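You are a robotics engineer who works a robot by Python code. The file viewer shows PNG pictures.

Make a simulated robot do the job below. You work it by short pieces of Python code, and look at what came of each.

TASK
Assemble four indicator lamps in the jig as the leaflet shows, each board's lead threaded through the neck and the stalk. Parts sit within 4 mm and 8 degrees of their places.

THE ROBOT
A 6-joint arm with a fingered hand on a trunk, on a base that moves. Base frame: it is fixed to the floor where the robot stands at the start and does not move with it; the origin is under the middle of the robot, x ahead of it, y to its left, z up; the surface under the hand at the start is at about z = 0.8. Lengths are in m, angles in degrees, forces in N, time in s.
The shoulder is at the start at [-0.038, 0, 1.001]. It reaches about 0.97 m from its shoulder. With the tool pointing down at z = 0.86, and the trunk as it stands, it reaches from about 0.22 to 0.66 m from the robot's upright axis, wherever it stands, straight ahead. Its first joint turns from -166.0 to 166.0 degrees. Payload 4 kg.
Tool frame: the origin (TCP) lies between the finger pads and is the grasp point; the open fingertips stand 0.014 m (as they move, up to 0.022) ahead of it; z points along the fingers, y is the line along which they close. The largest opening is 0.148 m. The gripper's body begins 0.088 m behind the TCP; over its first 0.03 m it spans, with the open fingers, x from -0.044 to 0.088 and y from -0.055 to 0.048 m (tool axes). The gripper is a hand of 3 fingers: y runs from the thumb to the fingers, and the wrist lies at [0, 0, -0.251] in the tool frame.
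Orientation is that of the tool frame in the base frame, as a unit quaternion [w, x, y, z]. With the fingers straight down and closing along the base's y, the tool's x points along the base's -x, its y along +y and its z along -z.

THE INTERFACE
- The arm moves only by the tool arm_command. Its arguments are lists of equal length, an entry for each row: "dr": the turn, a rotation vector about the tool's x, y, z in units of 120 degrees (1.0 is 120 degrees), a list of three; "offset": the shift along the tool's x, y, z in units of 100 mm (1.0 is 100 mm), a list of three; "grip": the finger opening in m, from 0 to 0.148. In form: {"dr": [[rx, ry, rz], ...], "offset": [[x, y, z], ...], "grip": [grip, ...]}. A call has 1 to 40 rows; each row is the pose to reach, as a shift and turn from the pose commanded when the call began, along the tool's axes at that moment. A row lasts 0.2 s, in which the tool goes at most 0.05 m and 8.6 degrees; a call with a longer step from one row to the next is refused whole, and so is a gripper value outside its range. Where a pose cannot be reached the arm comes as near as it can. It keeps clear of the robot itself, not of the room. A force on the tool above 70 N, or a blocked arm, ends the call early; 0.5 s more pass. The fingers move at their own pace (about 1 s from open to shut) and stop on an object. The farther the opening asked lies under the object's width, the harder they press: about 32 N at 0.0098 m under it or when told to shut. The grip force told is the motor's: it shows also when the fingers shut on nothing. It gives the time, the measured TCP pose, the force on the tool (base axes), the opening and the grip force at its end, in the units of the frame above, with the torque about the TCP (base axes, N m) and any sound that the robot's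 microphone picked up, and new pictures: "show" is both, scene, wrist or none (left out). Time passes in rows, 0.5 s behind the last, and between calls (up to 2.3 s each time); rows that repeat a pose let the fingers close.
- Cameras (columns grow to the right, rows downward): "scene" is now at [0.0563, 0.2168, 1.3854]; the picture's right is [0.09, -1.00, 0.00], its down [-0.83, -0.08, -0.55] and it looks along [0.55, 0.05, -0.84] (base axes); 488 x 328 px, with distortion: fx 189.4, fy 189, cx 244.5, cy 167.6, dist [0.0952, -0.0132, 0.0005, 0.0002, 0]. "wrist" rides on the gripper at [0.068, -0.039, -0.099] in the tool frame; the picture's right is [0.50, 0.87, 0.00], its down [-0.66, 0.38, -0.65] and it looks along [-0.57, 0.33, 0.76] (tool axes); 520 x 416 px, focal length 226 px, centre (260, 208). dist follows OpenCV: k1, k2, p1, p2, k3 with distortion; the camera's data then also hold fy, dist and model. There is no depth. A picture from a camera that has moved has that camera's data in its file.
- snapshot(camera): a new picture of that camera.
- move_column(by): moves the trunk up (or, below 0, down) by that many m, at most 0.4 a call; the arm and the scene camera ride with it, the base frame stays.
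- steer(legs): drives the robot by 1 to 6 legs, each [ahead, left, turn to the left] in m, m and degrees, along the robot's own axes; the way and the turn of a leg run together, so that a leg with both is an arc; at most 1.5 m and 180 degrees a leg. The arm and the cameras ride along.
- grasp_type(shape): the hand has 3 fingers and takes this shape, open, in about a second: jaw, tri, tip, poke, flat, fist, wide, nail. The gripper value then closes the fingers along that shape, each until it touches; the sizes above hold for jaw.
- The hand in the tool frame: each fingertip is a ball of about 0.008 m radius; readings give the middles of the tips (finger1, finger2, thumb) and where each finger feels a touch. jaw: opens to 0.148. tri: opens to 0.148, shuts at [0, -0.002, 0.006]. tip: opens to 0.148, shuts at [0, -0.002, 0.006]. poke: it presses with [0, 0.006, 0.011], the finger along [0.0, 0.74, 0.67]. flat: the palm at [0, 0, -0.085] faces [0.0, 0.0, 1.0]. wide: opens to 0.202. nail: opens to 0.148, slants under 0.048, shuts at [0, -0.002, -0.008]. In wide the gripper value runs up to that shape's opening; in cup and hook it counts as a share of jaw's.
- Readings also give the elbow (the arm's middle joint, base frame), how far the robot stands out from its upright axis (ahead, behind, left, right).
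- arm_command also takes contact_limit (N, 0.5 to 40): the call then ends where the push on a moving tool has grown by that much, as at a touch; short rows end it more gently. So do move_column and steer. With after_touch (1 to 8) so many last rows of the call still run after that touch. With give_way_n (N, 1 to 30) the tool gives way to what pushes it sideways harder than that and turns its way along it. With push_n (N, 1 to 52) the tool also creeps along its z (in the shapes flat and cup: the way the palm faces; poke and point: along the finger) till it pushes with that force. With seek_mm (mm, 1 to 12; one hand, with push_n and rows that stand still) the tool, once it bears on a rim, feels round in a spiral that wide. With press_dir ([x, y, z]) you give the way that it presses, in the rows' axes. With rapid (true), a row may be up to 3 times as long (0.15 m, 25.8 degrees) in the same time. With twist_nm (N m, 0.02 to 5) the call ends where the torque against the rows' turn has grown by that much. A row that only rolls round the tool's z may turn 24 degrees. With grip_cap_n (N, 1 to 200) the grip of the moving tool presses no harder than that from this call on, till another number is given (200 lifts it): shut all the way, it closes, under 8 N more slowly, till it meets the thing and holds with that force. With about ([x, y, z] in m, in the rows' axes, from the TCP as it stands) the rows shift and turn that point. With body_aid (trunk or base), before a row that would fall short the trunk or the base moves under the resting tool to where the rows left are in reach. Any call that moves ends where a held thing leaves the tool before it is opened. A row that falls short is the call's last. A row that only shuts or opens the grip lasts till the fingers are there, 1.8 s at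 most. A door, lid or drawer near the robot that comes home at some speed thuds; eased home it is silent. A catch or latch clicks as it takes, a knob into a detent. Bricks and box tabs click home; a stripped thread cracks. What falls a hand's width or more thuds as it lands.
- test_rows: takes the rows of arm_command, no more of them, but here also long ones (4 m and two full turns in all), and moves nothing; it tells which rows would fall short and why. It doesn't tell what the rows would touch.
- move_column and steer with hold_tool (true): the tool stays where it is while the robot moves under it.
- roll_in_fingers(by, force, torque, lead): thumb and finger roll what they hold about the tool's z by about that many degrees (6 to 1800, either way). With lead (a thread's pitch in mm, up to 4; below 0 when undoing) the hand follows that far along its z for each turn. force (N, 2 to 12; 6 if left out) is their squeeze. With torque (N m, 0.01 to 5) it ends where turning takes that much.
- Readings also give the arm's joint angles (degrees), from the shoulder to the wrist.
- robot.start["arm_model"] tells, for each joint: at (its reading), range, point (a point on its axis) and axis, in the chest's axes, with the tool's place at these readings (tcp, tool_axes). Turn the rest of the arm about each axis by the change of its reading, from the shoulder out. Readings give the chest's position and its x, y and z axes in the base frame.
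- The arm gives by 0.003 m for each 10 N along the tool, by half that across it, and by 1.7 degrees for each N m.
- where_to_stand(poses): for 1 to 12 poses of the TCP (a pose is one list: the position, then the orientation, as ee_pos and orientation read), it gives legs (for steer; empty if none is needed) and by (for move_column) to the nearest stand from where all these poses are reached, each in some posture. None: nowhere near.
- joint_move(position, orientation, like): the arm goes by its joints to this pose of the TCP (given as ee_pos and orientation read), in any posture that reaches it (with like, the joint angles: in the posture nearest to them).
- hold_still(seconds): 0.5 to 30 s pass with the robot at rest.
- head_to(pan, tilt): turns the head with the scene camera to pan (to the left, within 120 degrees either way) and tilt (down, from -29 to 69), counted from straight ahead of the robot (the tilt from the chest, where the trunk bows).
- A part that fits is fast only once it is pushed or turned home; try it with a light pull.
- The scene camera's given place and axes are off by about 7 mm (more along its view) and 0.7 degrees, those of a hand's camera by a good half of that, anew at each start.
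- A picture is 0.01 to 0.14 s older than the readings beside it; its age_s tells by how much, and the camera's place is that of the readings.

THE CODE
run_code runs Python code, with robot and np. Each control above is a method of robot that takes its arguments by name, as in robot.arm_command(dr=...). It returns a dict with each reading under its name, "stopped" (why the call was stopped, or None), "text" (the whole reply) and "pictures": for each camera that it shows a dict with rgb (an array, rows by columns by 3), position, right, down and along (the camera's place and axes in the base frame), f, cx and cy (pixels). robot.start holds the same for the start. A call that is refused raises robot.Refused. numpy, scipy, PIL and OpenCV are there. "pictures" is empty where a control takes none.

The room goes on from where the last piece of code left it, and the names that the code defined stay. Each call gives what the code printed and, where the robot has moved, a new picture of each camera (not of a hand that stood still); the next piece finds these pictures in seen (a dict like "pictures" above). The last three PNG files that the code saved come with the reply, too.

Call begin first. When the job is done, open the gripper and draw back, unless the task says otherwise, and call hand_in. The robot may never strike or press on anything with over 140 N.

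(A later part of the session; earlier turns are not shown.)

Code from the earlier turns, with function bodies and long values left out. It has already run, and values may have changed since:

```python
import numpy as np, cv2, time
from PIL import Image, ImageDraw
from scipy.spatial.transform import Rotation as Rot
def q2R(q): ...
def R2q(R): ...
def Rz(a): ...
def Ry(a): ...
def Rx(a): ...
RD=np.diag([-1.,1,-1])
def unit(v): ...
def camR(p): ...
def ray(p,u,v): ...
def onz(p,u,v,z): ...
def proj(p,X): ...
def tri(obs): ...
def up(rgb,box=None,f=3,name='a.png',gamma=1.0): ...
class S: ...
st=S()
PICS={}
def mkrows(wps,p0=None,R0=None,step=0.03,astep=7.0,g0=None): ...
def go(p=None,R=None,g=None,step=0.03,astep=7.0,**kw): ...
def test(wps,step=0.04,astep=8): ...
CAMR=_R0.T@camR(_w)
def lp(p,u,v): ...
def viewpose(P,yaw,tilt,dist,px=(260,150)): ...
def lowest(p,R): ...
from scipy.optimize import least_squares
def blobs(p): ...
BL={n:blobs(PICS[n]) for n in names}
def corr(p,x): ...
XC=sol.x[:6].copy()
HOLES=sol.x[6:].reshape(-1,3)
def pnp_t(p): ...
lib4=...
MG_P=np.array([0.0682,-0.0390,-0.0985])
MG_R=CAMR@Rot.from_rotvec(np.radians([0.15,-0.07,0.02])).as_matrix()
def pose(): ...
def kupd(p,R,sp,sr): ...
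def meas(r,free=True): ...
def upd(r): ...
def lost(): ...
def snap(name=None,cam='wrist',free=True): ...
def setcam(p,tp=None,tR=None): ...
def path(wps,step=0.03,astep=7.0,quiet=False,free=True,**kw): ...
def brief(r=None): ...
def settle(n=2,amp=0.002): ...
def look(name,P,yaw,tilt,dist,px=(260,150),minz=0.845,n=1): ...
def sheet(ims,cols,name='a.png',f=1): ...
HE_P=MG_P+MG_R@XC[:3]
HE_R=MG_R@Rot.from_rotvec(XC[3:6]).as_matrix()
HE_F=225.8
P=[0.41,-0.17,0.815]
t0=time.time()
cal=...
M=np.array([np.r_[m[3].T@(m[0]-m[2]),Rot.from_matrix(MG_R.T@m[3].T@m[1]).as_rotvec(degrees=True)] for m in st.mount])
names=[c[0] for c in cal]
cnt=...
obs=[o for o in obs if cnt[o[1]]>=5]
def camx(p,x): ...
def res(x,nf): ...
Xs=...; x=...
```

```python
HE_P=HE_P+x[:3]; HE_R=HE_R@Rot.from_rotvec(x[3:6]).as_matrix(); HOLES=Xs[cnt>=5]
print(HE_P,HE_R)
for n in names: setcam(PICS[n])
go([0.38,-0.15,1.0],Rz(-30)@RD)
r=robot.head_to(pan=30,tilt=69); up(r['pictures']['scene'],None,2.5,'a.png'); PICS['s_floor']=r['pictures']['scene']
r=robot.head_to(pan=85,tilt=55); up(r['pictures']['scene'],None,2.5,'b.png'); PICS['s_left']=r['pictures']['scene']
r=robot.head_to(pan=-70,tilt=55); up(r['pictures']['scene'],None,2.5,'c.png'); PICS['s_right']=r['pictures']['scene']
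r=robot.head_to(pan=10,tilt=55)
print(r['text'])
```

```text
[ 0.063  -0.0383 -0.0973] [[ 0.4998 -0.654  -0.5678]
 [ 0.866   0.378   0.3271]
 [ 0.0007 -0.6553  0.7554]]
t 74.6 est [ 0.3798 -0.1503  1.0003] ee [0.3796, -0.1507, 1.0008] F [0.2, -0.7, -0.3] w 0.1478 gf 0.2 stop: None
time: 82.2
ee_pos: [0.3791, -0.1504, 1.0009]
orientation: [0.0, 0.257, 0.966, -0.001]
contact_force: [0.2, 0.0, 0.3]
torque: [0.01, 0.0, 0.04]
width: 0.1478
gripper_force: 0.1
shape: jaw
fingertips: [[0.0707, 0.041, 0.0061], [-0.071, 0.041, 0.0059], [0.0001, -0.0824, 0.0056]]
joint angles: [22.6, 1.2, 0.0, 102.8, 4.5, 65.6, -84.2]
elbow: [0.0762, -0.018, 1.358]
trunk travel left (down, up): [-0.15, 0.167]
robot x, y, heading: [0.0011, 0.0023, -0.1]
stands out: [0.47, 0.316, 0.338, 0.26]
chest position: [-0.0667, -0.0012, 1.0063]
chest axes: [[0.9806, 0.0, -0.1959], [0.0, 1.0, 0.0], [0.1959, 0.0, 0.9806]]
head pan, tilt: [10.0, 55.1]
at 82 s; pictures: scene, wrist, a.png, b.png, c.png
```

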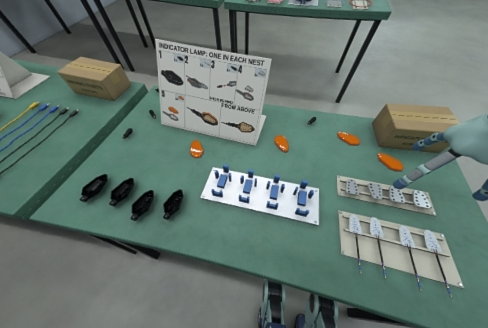

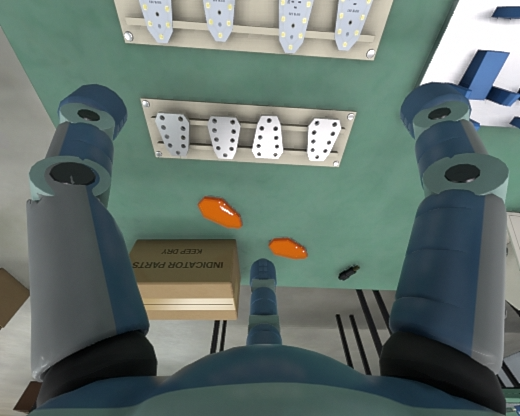

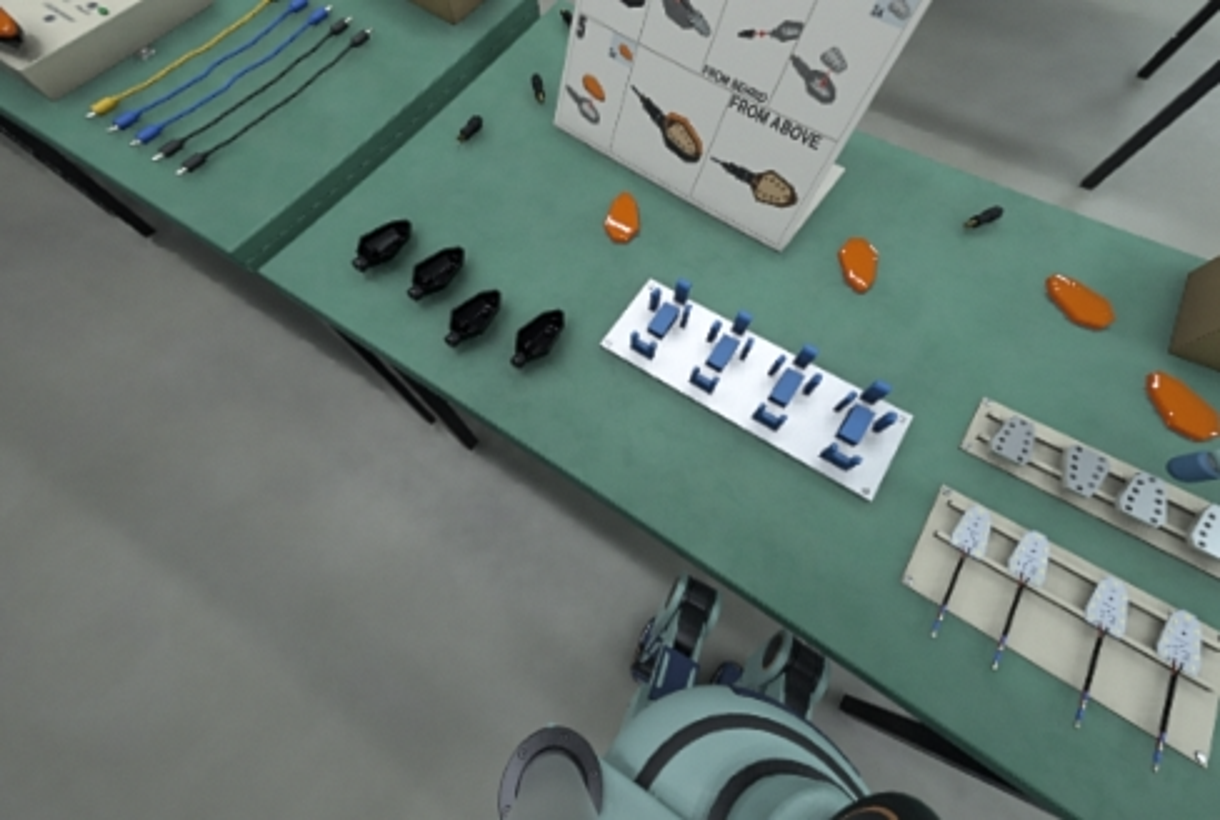

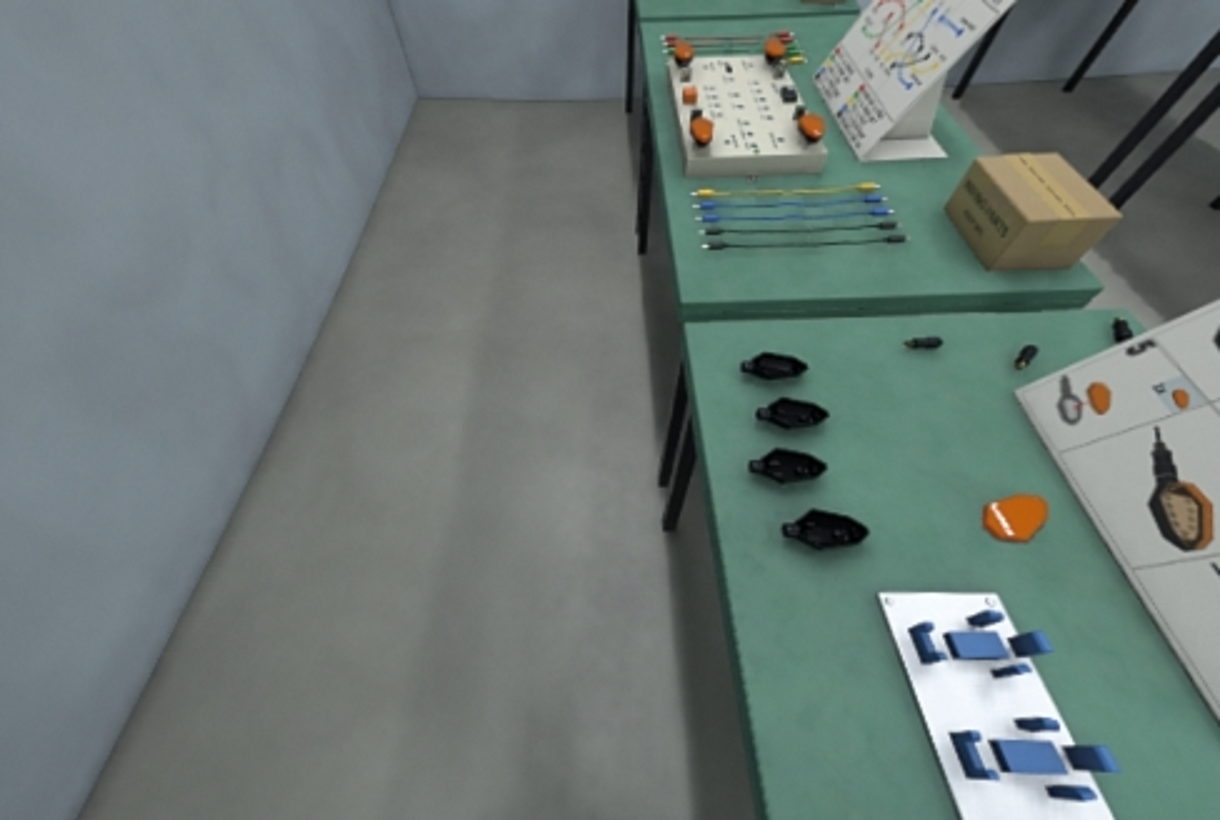

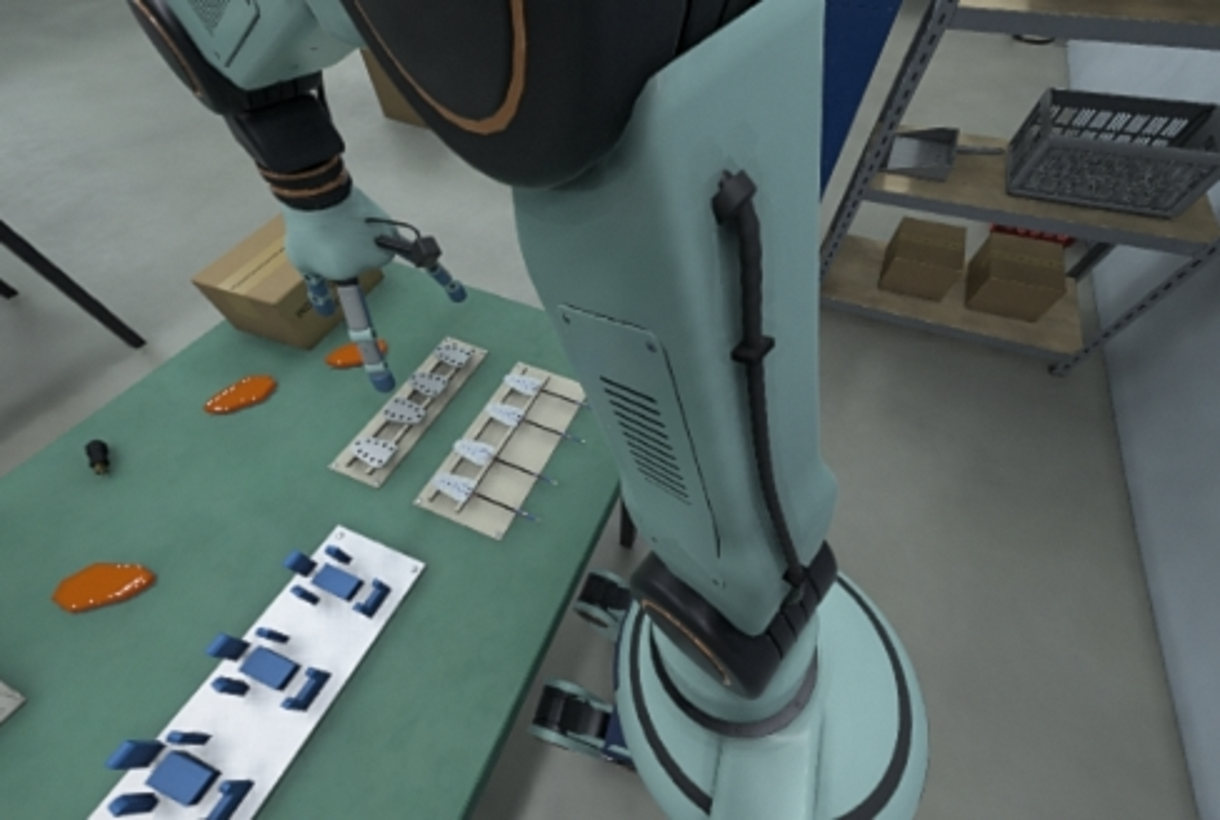

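```python
lib5=r'''
def ortho(p,c,size,z=None,yaw=0,s=6,grid=10,gamma=1.0,axes=None,pts=None,lines=None):
    """orthophoto about c. picture right = a axis, picture up = b axis. default: up=+x(yawed), right=-y. labels in mm: along x (rows) and y (columns)"""
    c=np.array(c,float)
    if z is not None: c=np.r_[c[:2],z]
    if axes is None: ex=Rz(yaw)[:,0]; ey=Rz(yaw)[:,1]
    else: ex,ey=axes
    H,W=int(size[0]*s),int(size[1]*s)
    a=(H/2-np.arange(H)-0.5)/s*1e-3; b=(W/2-np.arange(W)-0.5)/s*1e-3
    X=c+a[:,None,None]*ex+b[None,:,None]*ey
    uv=proj(p,X.reshape(-1,3)).reshape(H,W,2).astype(np.float32)
    rgb=p['rgb']
    if gamma!=1.0: rgb=(255*(rgb/255.)**gamma).astype(np.uint8)
    im=cv2.remap(rgb,uv[...,0],uv[...,1],cv2.INTER_CUBIC)
    if grid:
        ov=im.copy()
        for k in range(-int(size[0]/2//grid),int(size[0]/2//grid)+1):
            r=int(round(H/2-k*grid*s)); cv2.line(ov,(0,r),(W,r),(255,255,0) if k else (255,0,0),1)
        for k in range(-int(size[1]/2//grid),int(size[1]/2//grid)+1):
            r=int(round(W/2-k*grid*s)); cv2.line(ov,(r,0),(r,H),(255,255,0) if k else (255,0,0),1)
        im=cv2.addWeighted(ov,0.3,im,0.7,0)
        for k in range(-int(size[0]/2//grid),int(size[0]/2//grid)+1):
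            cv2.putText(im,str(k*grid),(2,int(H/2-k*grid*s)-2),0,0.4,(255,255,0),1)
        for k in range(-int(size[1]/2//grid),int(size[1]/2//grid)+1):
            cv2.putText(im,str(k*grid),(int(W/2-k*grid*s)+2,12),0,0.4,(255,255,0),1)
    return im
def overlay(p,polys,box=None,f=4,gamma=1.0,pad=15,col=(255,0,0),pts=None):
    """polys: list of Nx3 arrays (world); returns crop with lines"""
    uv=[proj(p,P) for P in polys]
    if box is None:
        A=np.vstack(uv); box=(max(0,int(A[:,0].min())-pad),max(0,int(A[:,1].min())-pad),min(p['rgb'].shape[1],int(A[:,0].max())+pad),min(p['rgb'].shape[0],int(A[:,1].max())+pad))
    im=np.array(up(p['rgb'],box,f,None,gamma))
    for q in uv:
        q=((q-box[:2]+0.5)*f-0.5)
        if len(q)==1: cv2.circle(im,(int(q[0,0]*16),int(q[0,1]*16)),32,col,-1,cv2.LINE_AA,4)
        else: cv2.polylines(im,[(q*16).astype(np.int32)],False,col,1,cv2.LINE_AA,4)
    return im
def crop(p,box,f=6,gamma=1.0,tick=10):
    im=np.array(up(p['rgb'],box,f,None,gamma))
    for u in range((box[0]//tick+1)*tick,box[2],tick):
        x=int((u-box[0]+0.5)*f); cv2.line(im,(x,0),(x,6),(255,255,0),1); cv2.putText(im,str(u),(x-12,18),0,0.38,(255,255,0),1)
    for v in range((box[1]//tick+1)*tick,box[3],tick):
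        y=int((v-box[1]+0.5)*f); cv2.line(im,(0,y),(6,y),(255,255,0),1); cv2.putText(im,str(v),(8,y+4),0,0.38,(255,255,0),1)
    return im
def save(im,name='a.png'): Image.fromarray(im).save(name)
'''
open('lib5.py','w').write(lib5); exec(lib5)
go([0.38,0.05,0.97],Rz(-30)@RD,quiet=True)
look('j1',[0.35,0.125,0.82],-33.7,25,0.215,(260,120),minz=0.86)
look('j2',[0.35,0.125,0.82],-33.7,0,0.2,(260,170),minz=0.86)
look('j3',[0.35,0.125,0.82],-123.7,5,0.2,(260,170),minz=0.86)
look('j4',[0.36,0.32,0.82],-33.7,25,0.215,(260,120),minz=0.86)
look('j5',[0.36,0.32,0.82],56.3,5,0.2,(260,170),minz=0.86)
sheet([PICS[k] for k in ('j1','j2','j3','j4','j5') if k in PICS],3)
```

```text
at 101 s; pictures: scene, wrist, a.png
```

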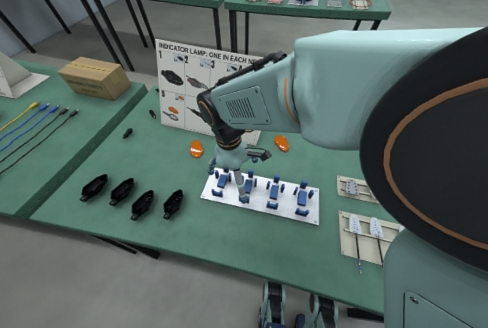

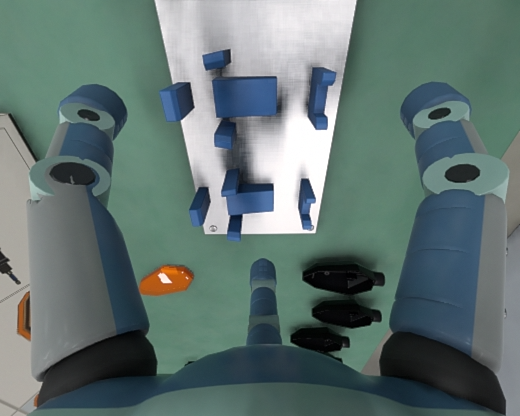

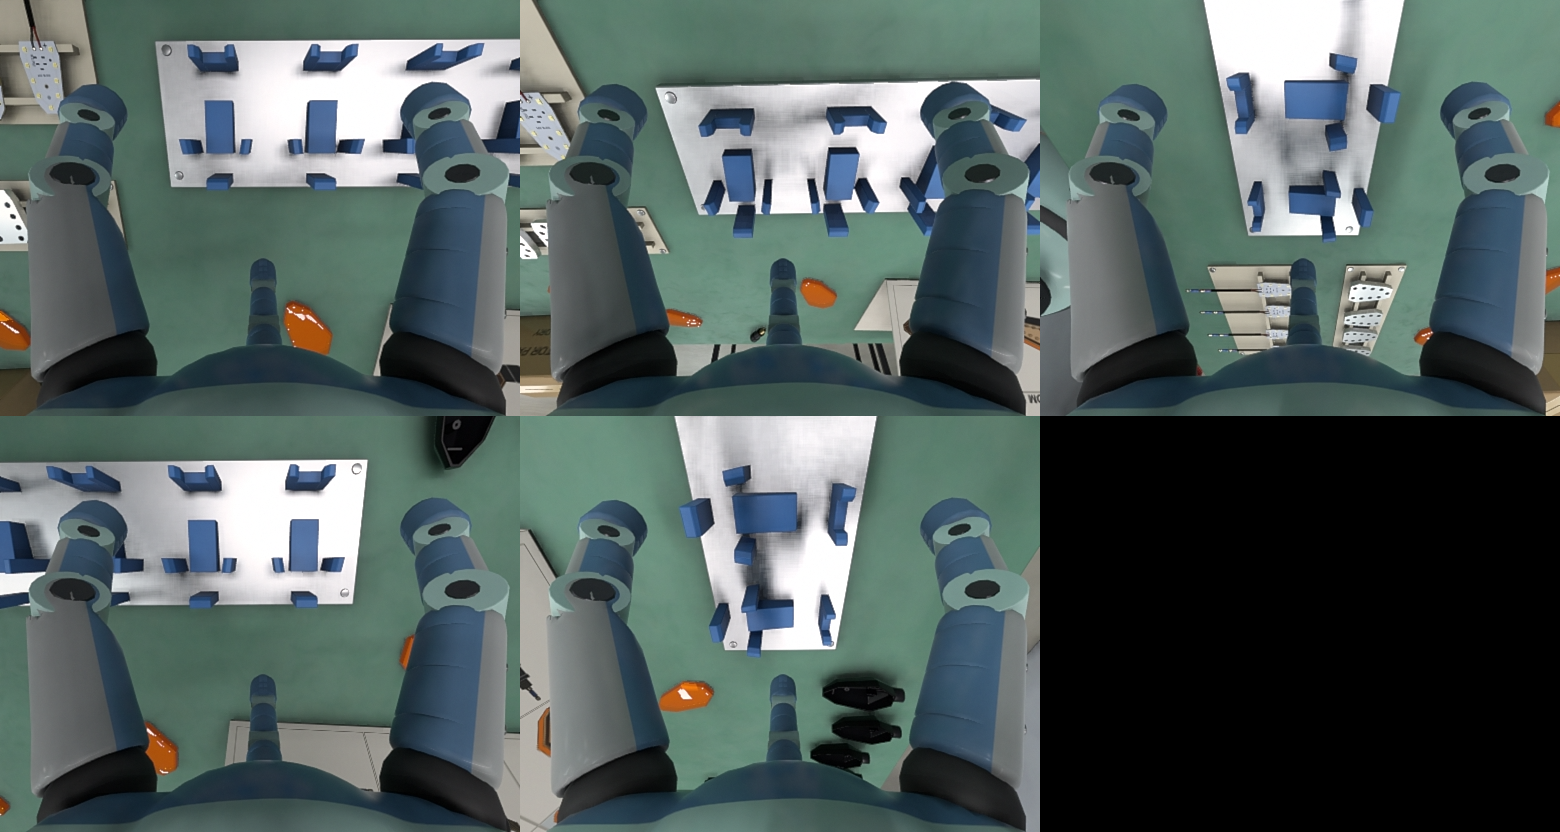

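```python
save(crop(PICS['j1'],(150,30,380,200),6,0.8),'a.png')
save(crop(PICS['j2'],(130,75,380,245),6,0.8),'b.png')
save(crop(PICS['j3'],(170,40,380,250),6,0.8),'c.png')
```

```text
at 101 s; pictures: a.png, b.png, c.png
```

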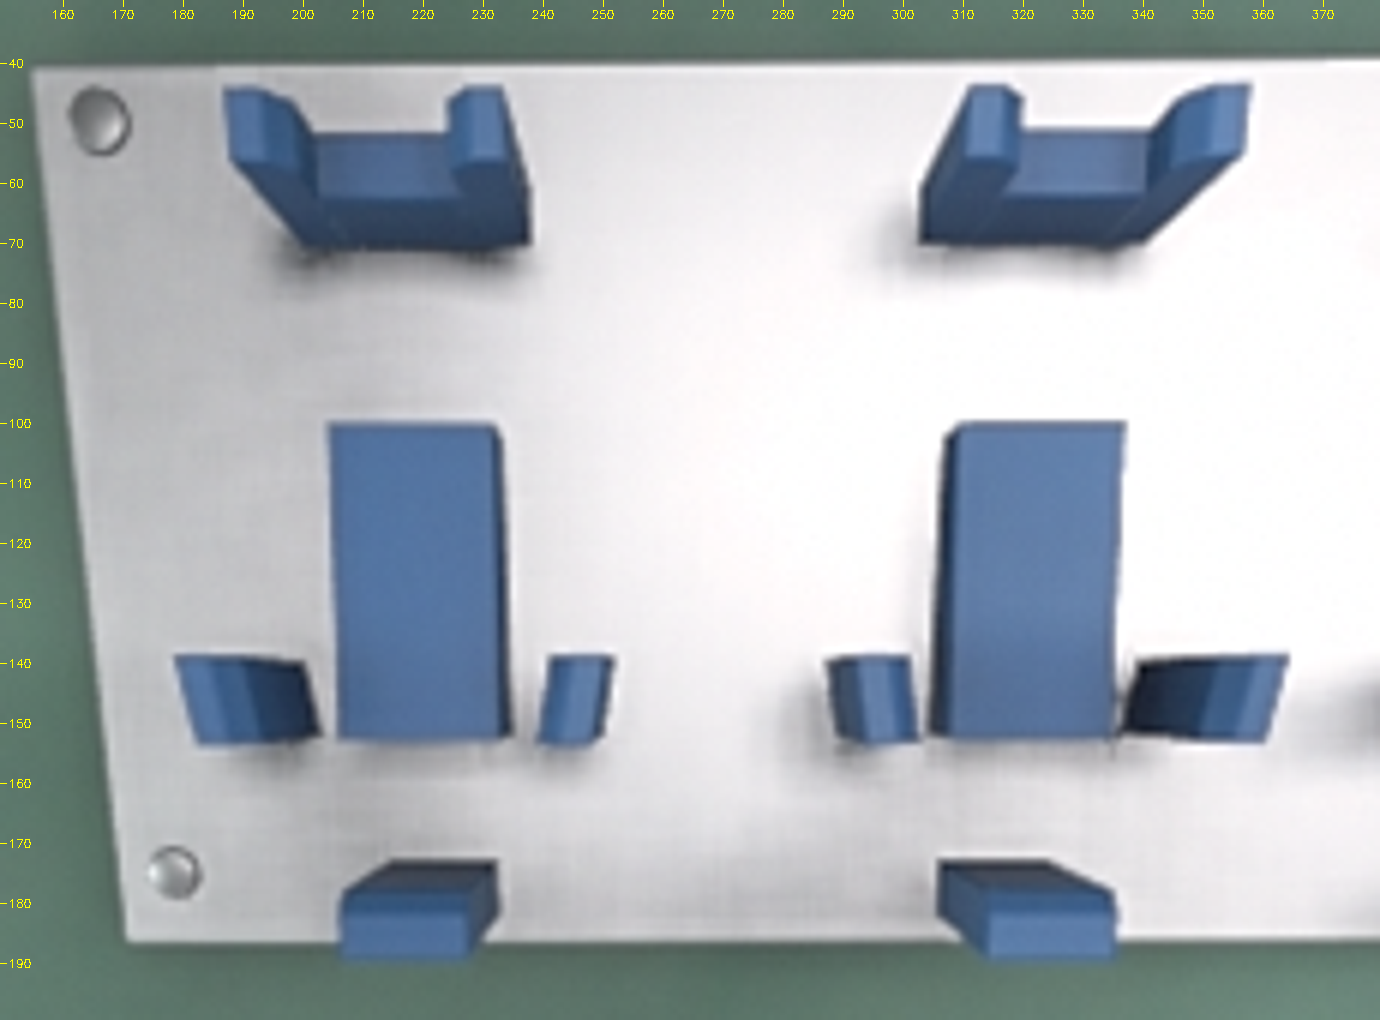

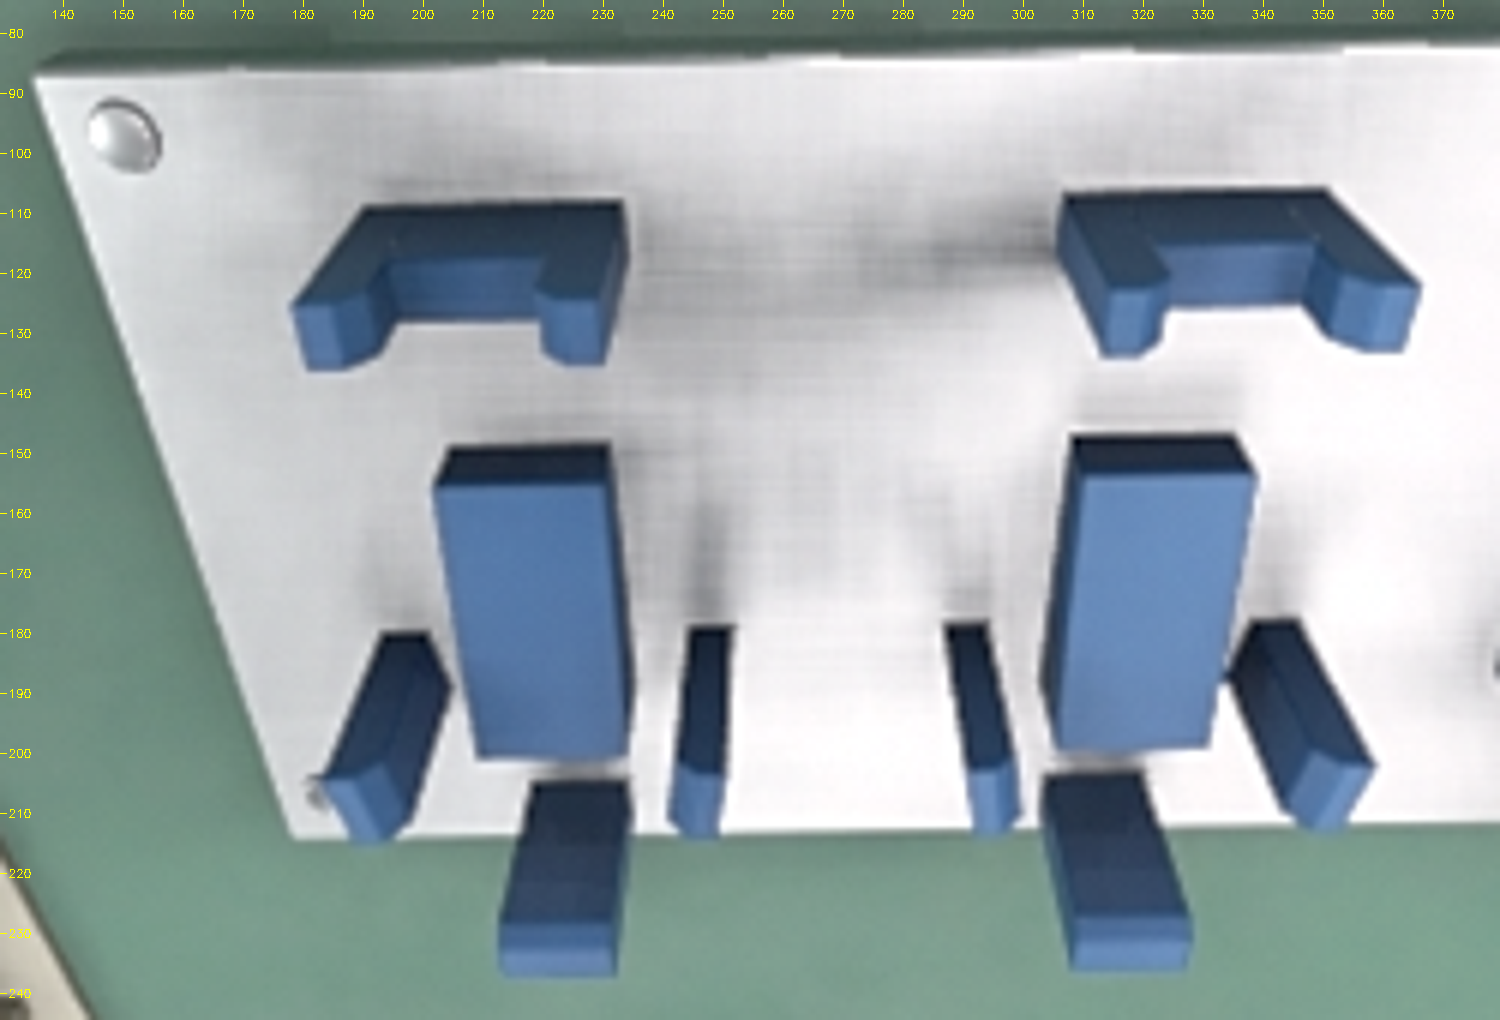

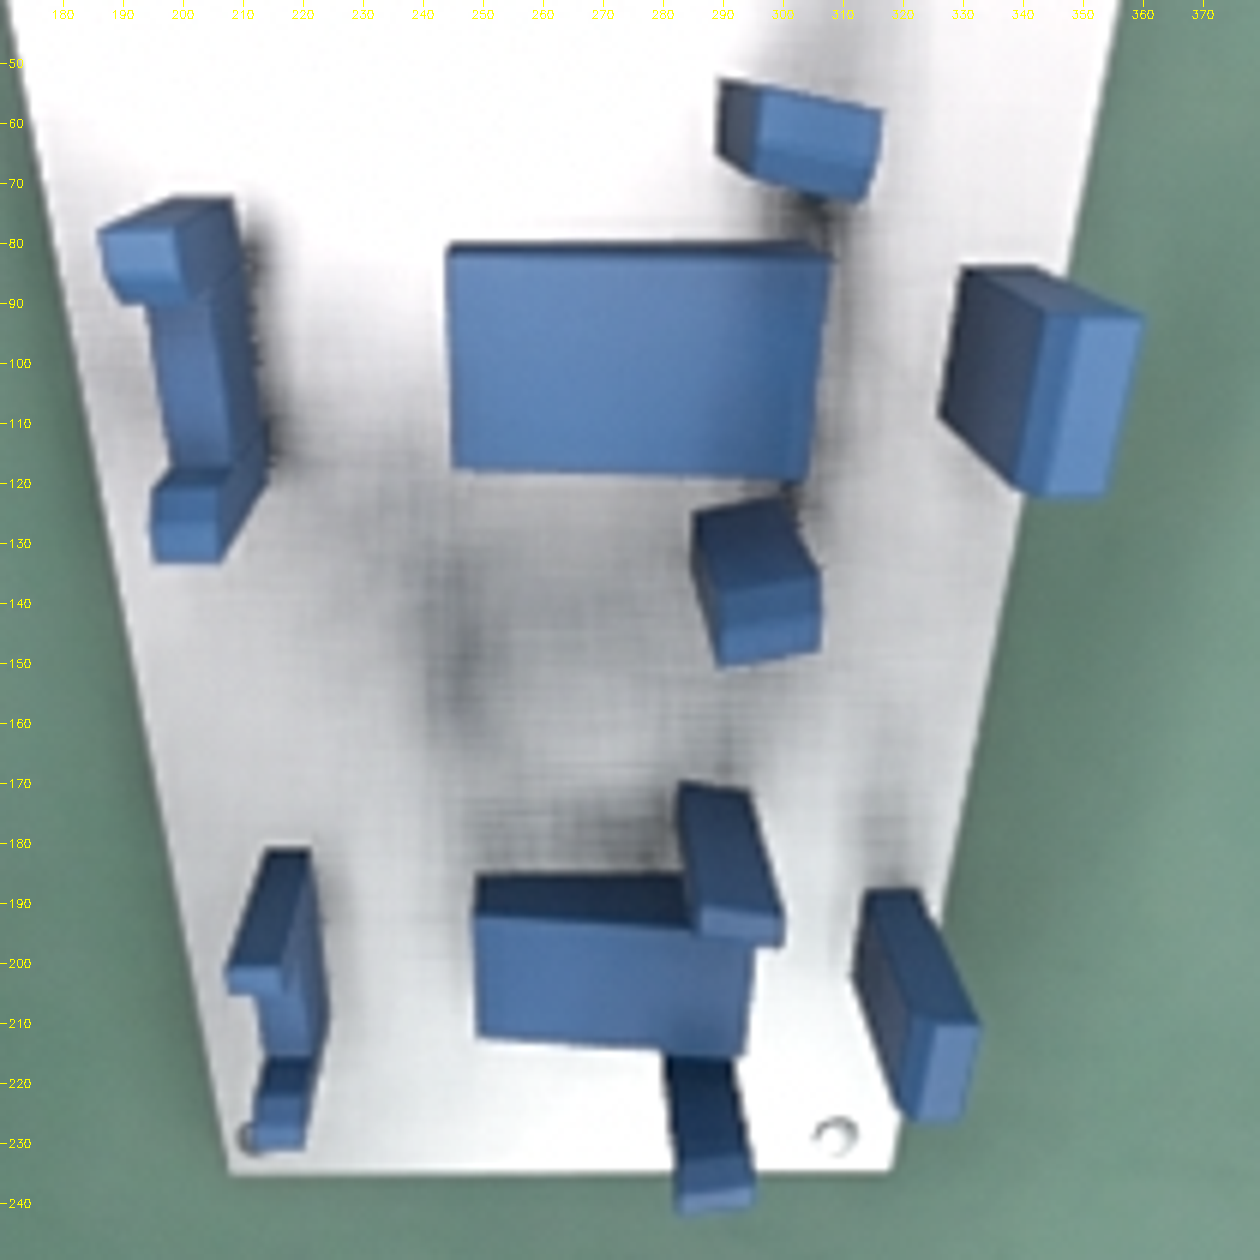

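```python
BOX={'j1':(150,30,6),'j2':(130,75,6),'j3':(170,40,6)}
def T(**k):
    o=[(PICS[n],BOX[n][0]+v[0]/BOX[n][2]-0.5,BOX[n][1]+v[1]/BOX[n][2]-0.5) for n,v in k.items()]
    return tri(o)
F={}
F['ped n-']=T(j1=(960,423),j2=(1081,476),j3=(453,468))
F['ped n+']=T(j1=(1126,423),j2=(1256,473),j3=(446,254))
F['ped f-']=T(j1=(950,739),j2=(1056,750),j3=(805,481))
F['ped f+']=T(j1=(1113,739),j2=(1209,747),j3=(830,262))
F['sad n+']=T(j1=(1251,85),j2=(1421,285),j3=(99,233))
F['sad n-']=T(j1=(971,86),j2=(1109,288),j3=(153,562))
F['sad f-']=T(j1=(968,158),j2=(1102,357),j3=(220,562))
F['sadfl f+']=T(j1=(1145,194),j2=(1303,304))
F['sadfl n+']=T(j1=(1150,129),j2=(1312,242))
F['end top f+']=T(j1=(1115,960),j2=(1187,969),j3=(1143,315))
F['end top f-']=T(j1=(989,960),j2=(1071,970),j3=(1107,497))
F['end base -']=T(j1=(938,860),j2=(1043,773),j3=(939,416))
F['end base +']=T(j1=(1050,860),j2=(1143,771),j3=(962,267))
F['side top n']=T(j1=(1289,655),j2=(1376,766),j3=(763,91))
F['side top f']=T(j1=(1266,742),j2=(1341,828),j3=(882,110))
F['side base in n']=T(j1=(1140,662),j2=(1249,619),j3=(717,155))
F['plate n']=T(j1=(32,69),j2=(33,77),j3=(229,1173))
F['plate f']=T(j1=(126,940),j2=(292,838),j3=(893,1170))
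F['ped1 n-']=T(j1=(328,424),j2=(433,487),j3=(476,1037))
F['ped1 n+']=T(j1=(491,424),j2=(605,484),j3=(474,915))
F['ped1 f-']=T(j1=(339,740),j2=(477,759),j3=(745,1056))
c=np.mean([F[k][0] for k in ('ped n-','ped n+','ped f-','ped f+')],0); print(c)
for k,(X,e) in F.items(): print(k,X,(Rz(3.7)@(X-[c[0],c[1],0.8])*1000).round(1),e)
save(crop(PICS['j4'],(150,30,380,200),6,0.8),'a.png')
save(crop(PICS['j5'],(150,40,360,250),6,0.8),'b.png')
```

```text
[0.3628 0.1763 0.8247]
ped n- [0.3406 0.1657 0.8216] [-21.5 -12.   21.6] [[-0.6, -0.3], [0.7, -0.1], [0.5, 0.1]]
ped n+ [0.342  0.1893 0.8215] [-21.6  11.6  21.5] [[-0.4, -0.2], [0.5, -0.0], [0.4, 0.0]]
ped f- [0.3835 0.1634 0.8279] [ 21.6 -11.6  27.9] [[-0.2, -0.4], [0.0, 0.1], [0.5, -0.3]]
ped f+ [0.385  0.1869 0.8276] [21.5 12.  27.6] [[-0.5, -0.4], [0.1, 0.2], [0.3, -0.5]]
sad n+ [0.309  0.1959 0.8433] [-54.9  16.1  43.3] [[-0.4, -0.5], [0.4, 0.1], [0.5, -0.2]]
sad n- [0.3069 0.1628 0.8428] [-54.9 -17.1  42.8] [[-0.4, -0.5], [0.7, -0.2], [0.7, 0.2]]
sad f- [0.3146 0.1625 0.8431] [-47.2 -17.   43.1] [[-0.3, -0.4], [0.5, -0.2], [0.6, 0.1]]
sadfl f+ [0.316  0.1886 0.829 ] [-47.5   9.2  29. ] [[-0.2, 0.0], [0.2, 0.0]]
sadfl n+ [0.3087 0.1886 0.8292] [-54.8   8.8  29.2] [[-0.6, 0.1], [0.6, 0.0]]
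end top f+ [0.4136 0.1825 0.8467] [50.4  9.5 46.7] [[0.0, -0.4], [-0.1, -0.1], [0.7, -0.1]]
end top f- [0.4129 0.1648 0.8468] [50.7 -8.3 46.8] [[-0.5, -0.1], [0.2, 0.2], [0.1, -0.2]]
end base - [0.4038 0.1653 0.8091] [41.7 -8.4  9.1] [[-0.2, -0.1], [0.1, -0.0], [0.2, -0.0]]
end base + [0.4047 0.1828 0.8094] [41.4  9.2  9.4] [[-0.7, -0.3], [0.4, 0.2], [0.3, -0.4]]
side top n [0.3746 0.2038 0.8461] [10.  28.1 46.1] [[-0.2, -0.4], [0.0, 0.0], [0.6, -0.3]]
side top f [0.3857 0.2014 0.8462] [21.2 26.5 46.2] [[-0.3, -0.1], [0.3, -0.1], [0.4, 0.2]]
side base in n [0.3744 0.1964 0.8091] [10.3 20.8  9.1] [[-0.7, -0.4], [0.4, 0.1], [0.5, -0.3]]
plate n [0.2848 0.0379 0.8088] [ -68.9 -143.2    8.8] [[-0.5, -0.7], [0.5, -0.1], [0.5, -0.0]]
plate f [0.4097 0.0305 0.8087] [  56.2 -142.5    8.7] [[-0.3, 0.2], [0.3, -0.0], [-0.2, 0.0]]
ped1 n- [0.3355 0.077  0.8221] [ -20.8 -100.9   22.1] [[-0.1, -0.4], [0.1, -0.1], [0.3, 0.0]]
ped1 n+ [0.337  0.1002 0.8217] [-20.8 -77.6  21.7] [[0.2, -0.1], [-0.2, 0.0], [0.1, -0.0]]
ped1 f- [0.3787 0.0746 0.8277] [  22.5 -100.5   27.7] [[-0.1, -0.3], [0.2, -0.2], [0.3, 0.1]]
at 101 s; pictures: a.png, b.png
```

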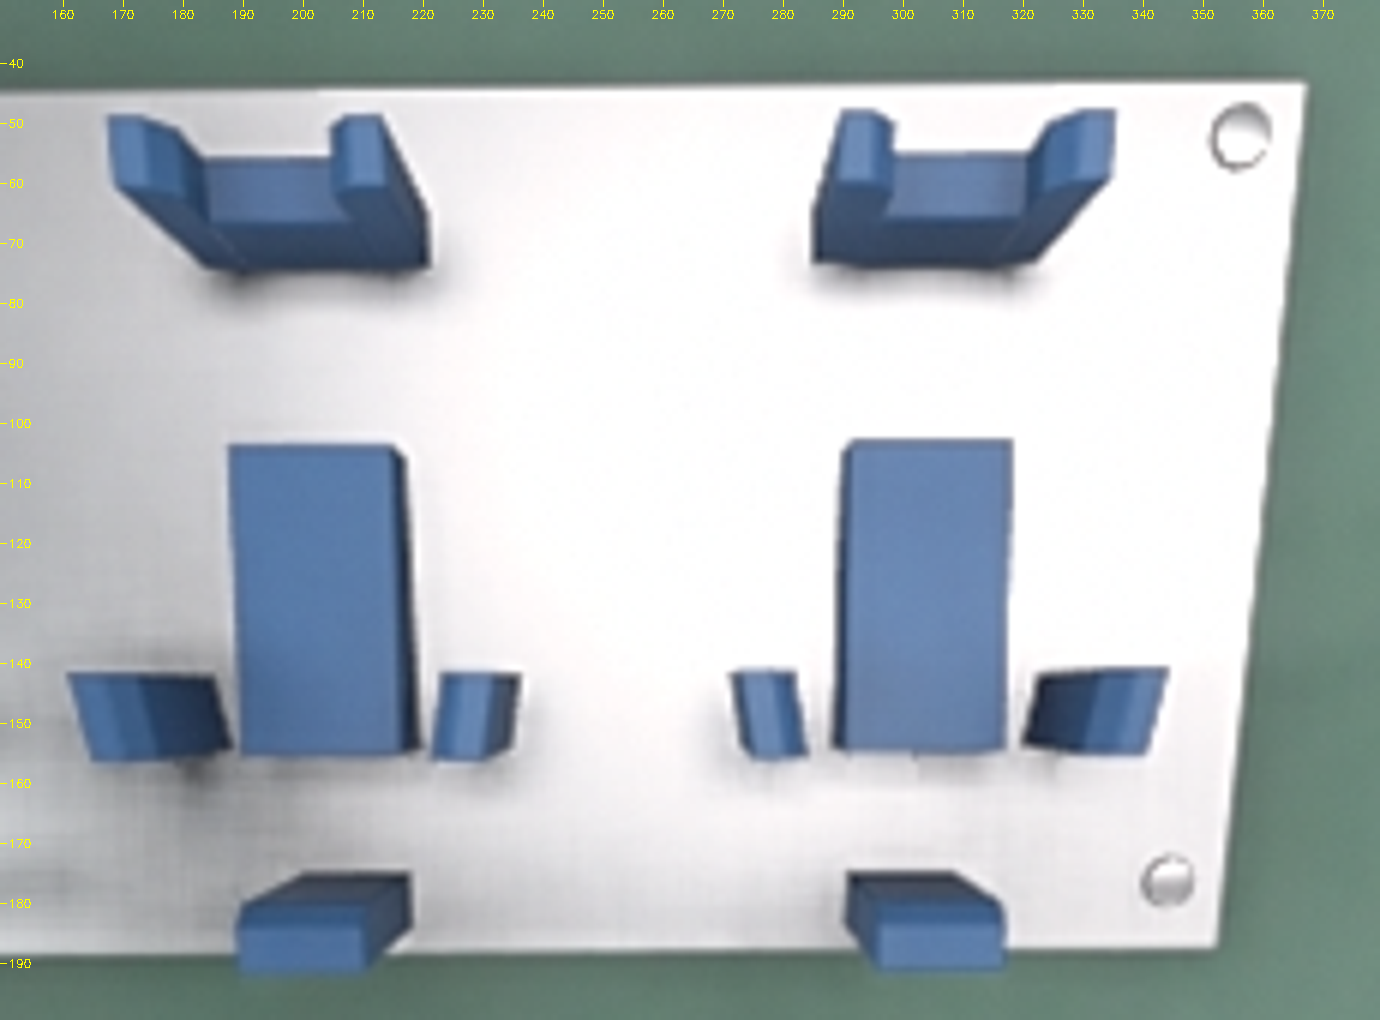

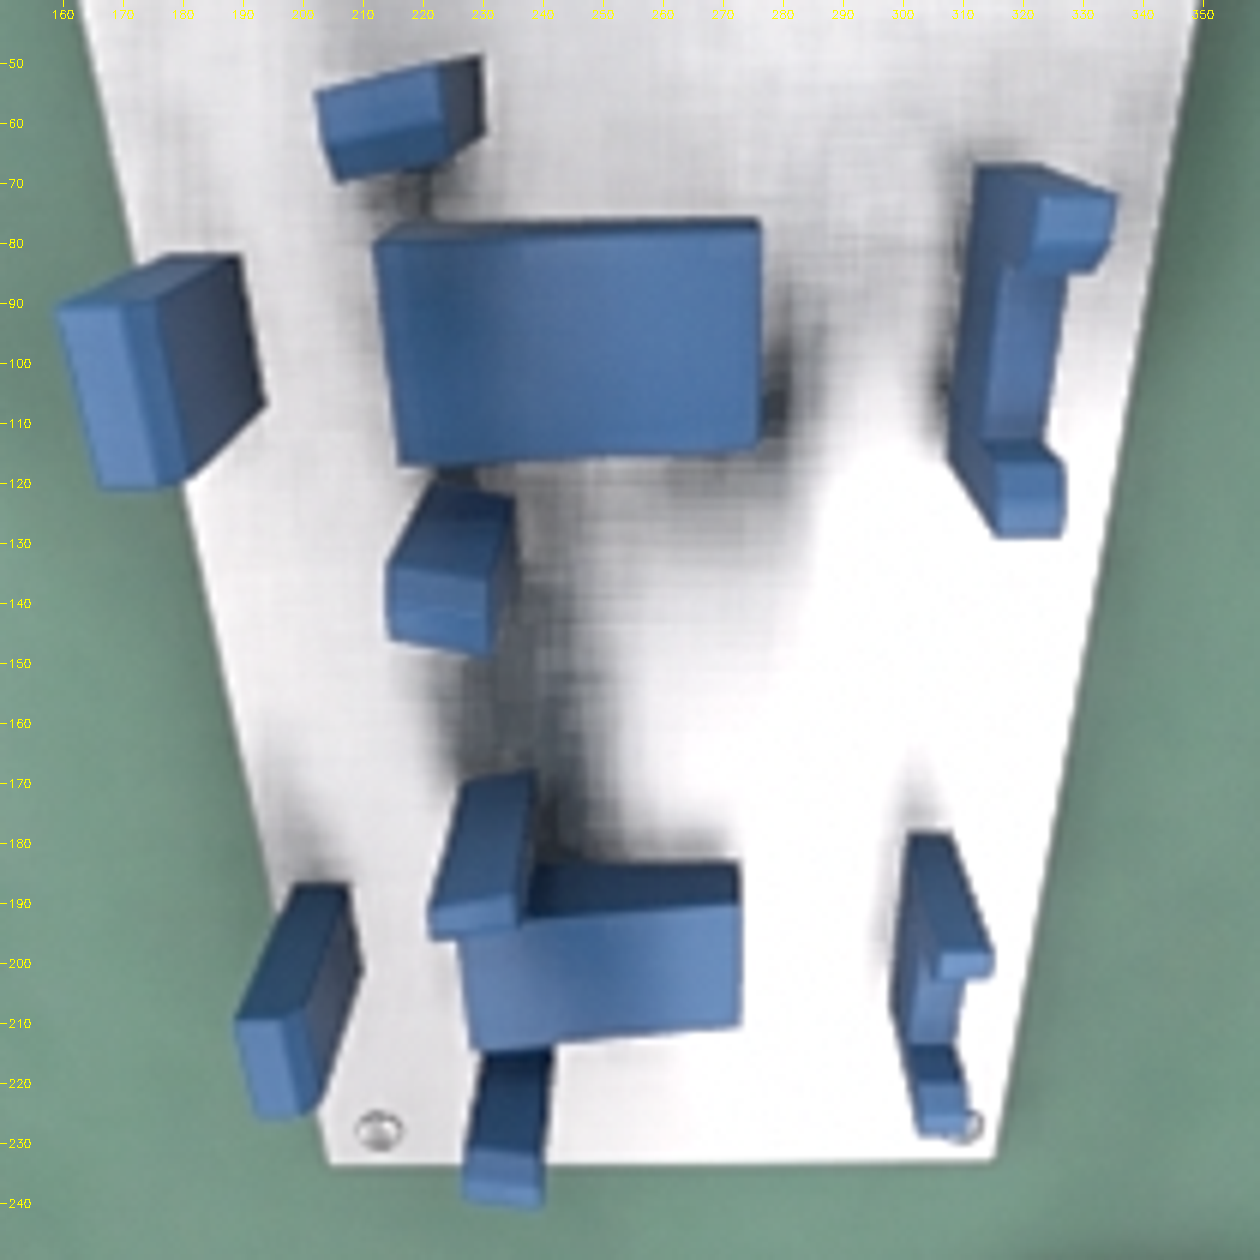

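```python
BOX.update({'j4':(150,30,6),'j5':(150,40,6)})
G={}
G['ped3 n-']=T(j4=(228,445),j5=(762,224))
G['ped3 n+']=T(j4=(390,444),j5=(757,449))
G['ped3 f-']=T(j4=(241,755),j5=(373,242))
G['ped3 f+']=T(j4=(403,754),j5=(400,464))
G['ped4 n-']=T(j4=(853,440),j5=(741,903))
G['ped4 n+']=T(j4=(1014,439),j5=(741,1025))
G['ped4 f+']=T(j4=(1005,750),j5=(472,1050))
G['sad3 n-']=T(j4=(108,116),j5=(1116,196))
G['sad3 n+']=T(j4=(380,115),j5=(1060,536))
G['sad4 n-']=T(j4=(842,110),j5=(992,953))
G['sad4 n+']=T(j4=(1115,109),j5=(965,1137))
G['end3 f-']=T(j4=(239,972),j5=(56,305))
G['end3 f+']=T(j4=(365,971),j5=(100,488))
G['plate n']=T(j4=(1308,83),j5=(995,1158))
G['plate f']=T(j4=(1217,946),j5=(331,1163))
for k,(X,e) in G.items(): print(k,X,(Rz(3.2)@(X-[c[0],c[1],0.8])*1000).round(1),e)
for k,(X,e) in F.items(): print(k,(Rz(3.2)@(X-[c[0],c[1],0.8])*1000).round(1))
```

```text
ped3 n- [0.346  0.256  0.8198] [-21.2  78.6  19.8] [[-0.0, 0.3], [0.3, 0.1]]
ped3 n+ [0.3474 0.2798 0.8219] [-21.1 102.5  21.9] [[-0.0, 0.1], [0.1, 0.0]]
ped3 f- [0.3892 0.254  0.8275] [22.  79.  27.5] [[-0.0, 0.1], [0.2, 0.1]]
ped3 f+ [0.3906 0.2776 0.8263] [ 22.1 102.7  26.3] [[-0.1, 0.2], [0.3, 0.1]]
ped4 n- [0.3512 0.3459 0.8211] [-21.1 168.7  21.1] [[-0.1, 0.5], [0.4, 0.1]]
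ped4 n+ [0.3522 0.369  0.8213] [-21.3 191.7  21.3] [[-0.1, 0.2], [0.1, 0.0]]
ped4 f+ [0.3952 0.3666 0.8273] [ 21.8 191.8  27.3] [[-0.1, 0.1], [0.1, 0.0]]
sad3 n- [0.3125 0.2534 0.8425] [-54.5  74.1  42.5] [[0.0, 0.3], [0.3, 0.1]]
sad3 n+ [0.3144 0.2864 0.8423] [-54.5 107.2  42.3] [[-0.0, 0.4], [0.3, 0.1]]
sad4 n- [0.3178 0.3424 0.8433] [-54.2 163.2  43.3] [[-0.1, 0.6], [0.4, 0.1]]
sad4 n+ [0.3197 0.3751 0.844 ] [-54.1 196.   44. ] [[-0.1, 0.2], [0.1, 0.1]]
end3 f- [0.418  0.2553 0.8468] [50.7 81.9 46.8] [[-0.1, 0.2], [0.3, 0.1]]
end3 f+ [0.4189 0.2729 0.847 ] [50.7 99.6 47. ] [[-0.1, 0.3], [0.4, 0.1]]
plate n [0.3054 0.414  0.8072] [-70.6 234.1   7.2] [[0.1, -0.3], [-0.2, -0.1]]
plate f [0.4308 0.4074 0.8071] [ 55.  234.5   7.1] [[-0.0, 0.1], [0.1, 0.0]]
ped n- [-21.6 -11.8  21.6]
ped n+ [-21.5  11.8  21.5]
ped f- [ 21.5 -11.8  27.9]
ped f+ [21.6 11.8 27.6]
sad n+ [-54.8  16.6  43.3]
sad n- [-55.  -16.6  42.8]
sad f- [-47.4 -16.5  43.1]
sadfl f+ [-47.4   9.6  29. ]
sadfl n+ [-54.7   9.2  29.2]
end top f+ [50.4  9.  46.7]
end top f- [50.6 -8.7 46.8]
end base - [41.6 -8.7  9.1]
end base + [41.5  8.8  9.4]
side top n [10.2 28.1 46.1]
side top f [21.5 26.3 46.2]
side base in n [10.5 20.7  9.1]
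plate n [ -70.1 -142.6    8.8]
plate f [  55.  -143.     8.7]
ped1 n- [ -21.7 -100.7   22.1]
ped1 n+ [-21.5 -77.4  21.7]
ped1 f- [  21.6 -100.7   27.7]
at 101 s; pictures: none, as the robot has not moved
```

```python
JY=-3.2; RJ=Rz(JY); NEST={k:np.array([0.3628,0.1765,0.8])+RJ@[0,0.09*(k-2),0] for k in (1,2,3,4)}
lib6=r'''
def resync(r,n=1):
    st.r=r; st.p=np.array(r['ee_pos'],float); st.R=q2R(r['orientation']); st.vp=0.64; st.vr=0.0625; st.lastee=st.p.copy(); st.lastcam=None
    snap()
def drive(dx,dy,dth=0,**kw):
    r=robot.steer(legs=[[dx,dy,dth]],**kw); resync(r); brief(r); print('   base',r['robot x, y, heading']); return r
def column(by,**kw):
    r=robot.move_column(by=by,**kw); resync(r); brief(r); print('   trunk',r['trunk travel left (down, up)'],r['chest position']); return r
def shape(s):
    r=robot.grasp_type(shape=s); st.grip=min(0.148,r['width']+0.0002); upd(r); brief(r); print('   tips',r['fingertips']); return r
'''
open('lib6.py','w').write(lib6); exec(lib6)
go([0.38,0.15,0.98],Rz(-33.2)@RD,quiet=True)
drive(0.0,0.42)
```

```text
t 108.6 est [0.379  0.5743 0.9804] ee [0.3802, 0.5742, 0.9805] F [-0.6, 0.4, 0.2] w 0.1478 gf 0.0 stop: None
   base [-0.001, 0.4227, 0.2]
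at 109 s; pictures: scene, wrist
```

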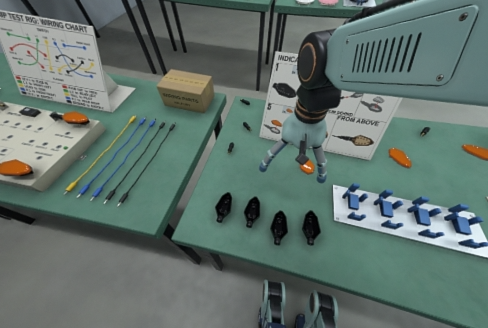

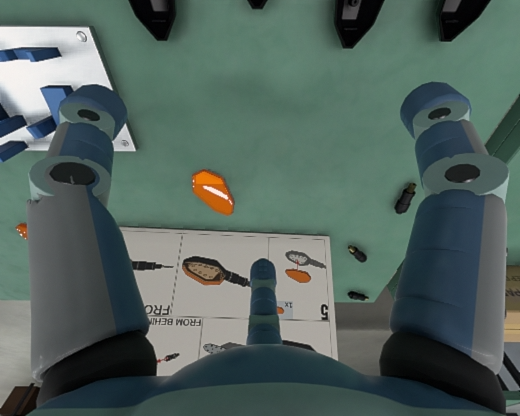

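```python
H=[0.275,0.50,0.82]
look('h1',H,-33.2,25,0.2,(260,120),minz=0.845)
look('h2',H,-33.2,0,0.165,(260,170),minz=0.845)
look('h3',H,56.8,5,0.165,(260,170),minz=0.845)
look('h4',H,-123.2,5,0.165,(260,170),minz=0.845)
look('h5',H,-213.2+15,0,0.165,(260,170),minz=0.845)
L=[]
for k in ('h1','h2','h3','h4','h5'):
    if k in PICS:
        u,v=proj(PICS[k],H)[0].astype(int); L.append(crop(PICS[k],(u-85,v-85,u+85,v+85),3,0.5,20))
sheet(L,3)
```

```text
Traceback (most recent call last):
  File "code22", line 5, in <module>
    look('h3',H,56.8,5,0.165,(260,170),minz=0.845)
    ~~~~^^^^^^^^^^^^^^^^^^^^^^^^^^^^^^^^^^^^^^^^^^
AssertionError: 0.8413798781913792
at 114 s; pictures: scene, wrist
```

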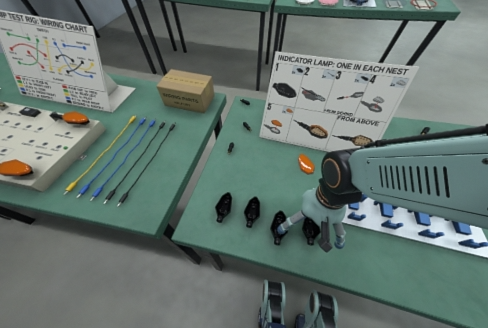

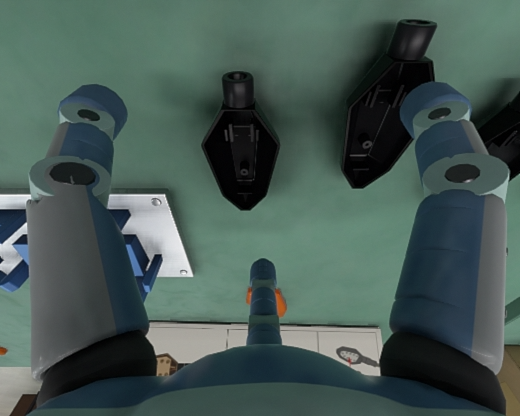

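```python
H=[0.278,0.49,0.82]
look('h3',H,56.8,3,0.175,(260,170),minz=0.85)
look('h4',H,-123.2,3,0.18,(260,170),minz=0.855)
look('h5',H,-213.2+20,0,0.18,(260,170),minz=0.855)
L=[]
for k in ('h1','h2','h3','h4','h5'):
    if k in PICS:
        u,v=proj(PICS[k],H)[0].astype(int); L.append(crop(PICS[k],(u-85,v-85,u+85,v+85),3,0.5,20))
sheet(L,3)
```

```text
at 128 s; pictures: scene, wrist, a.png
```

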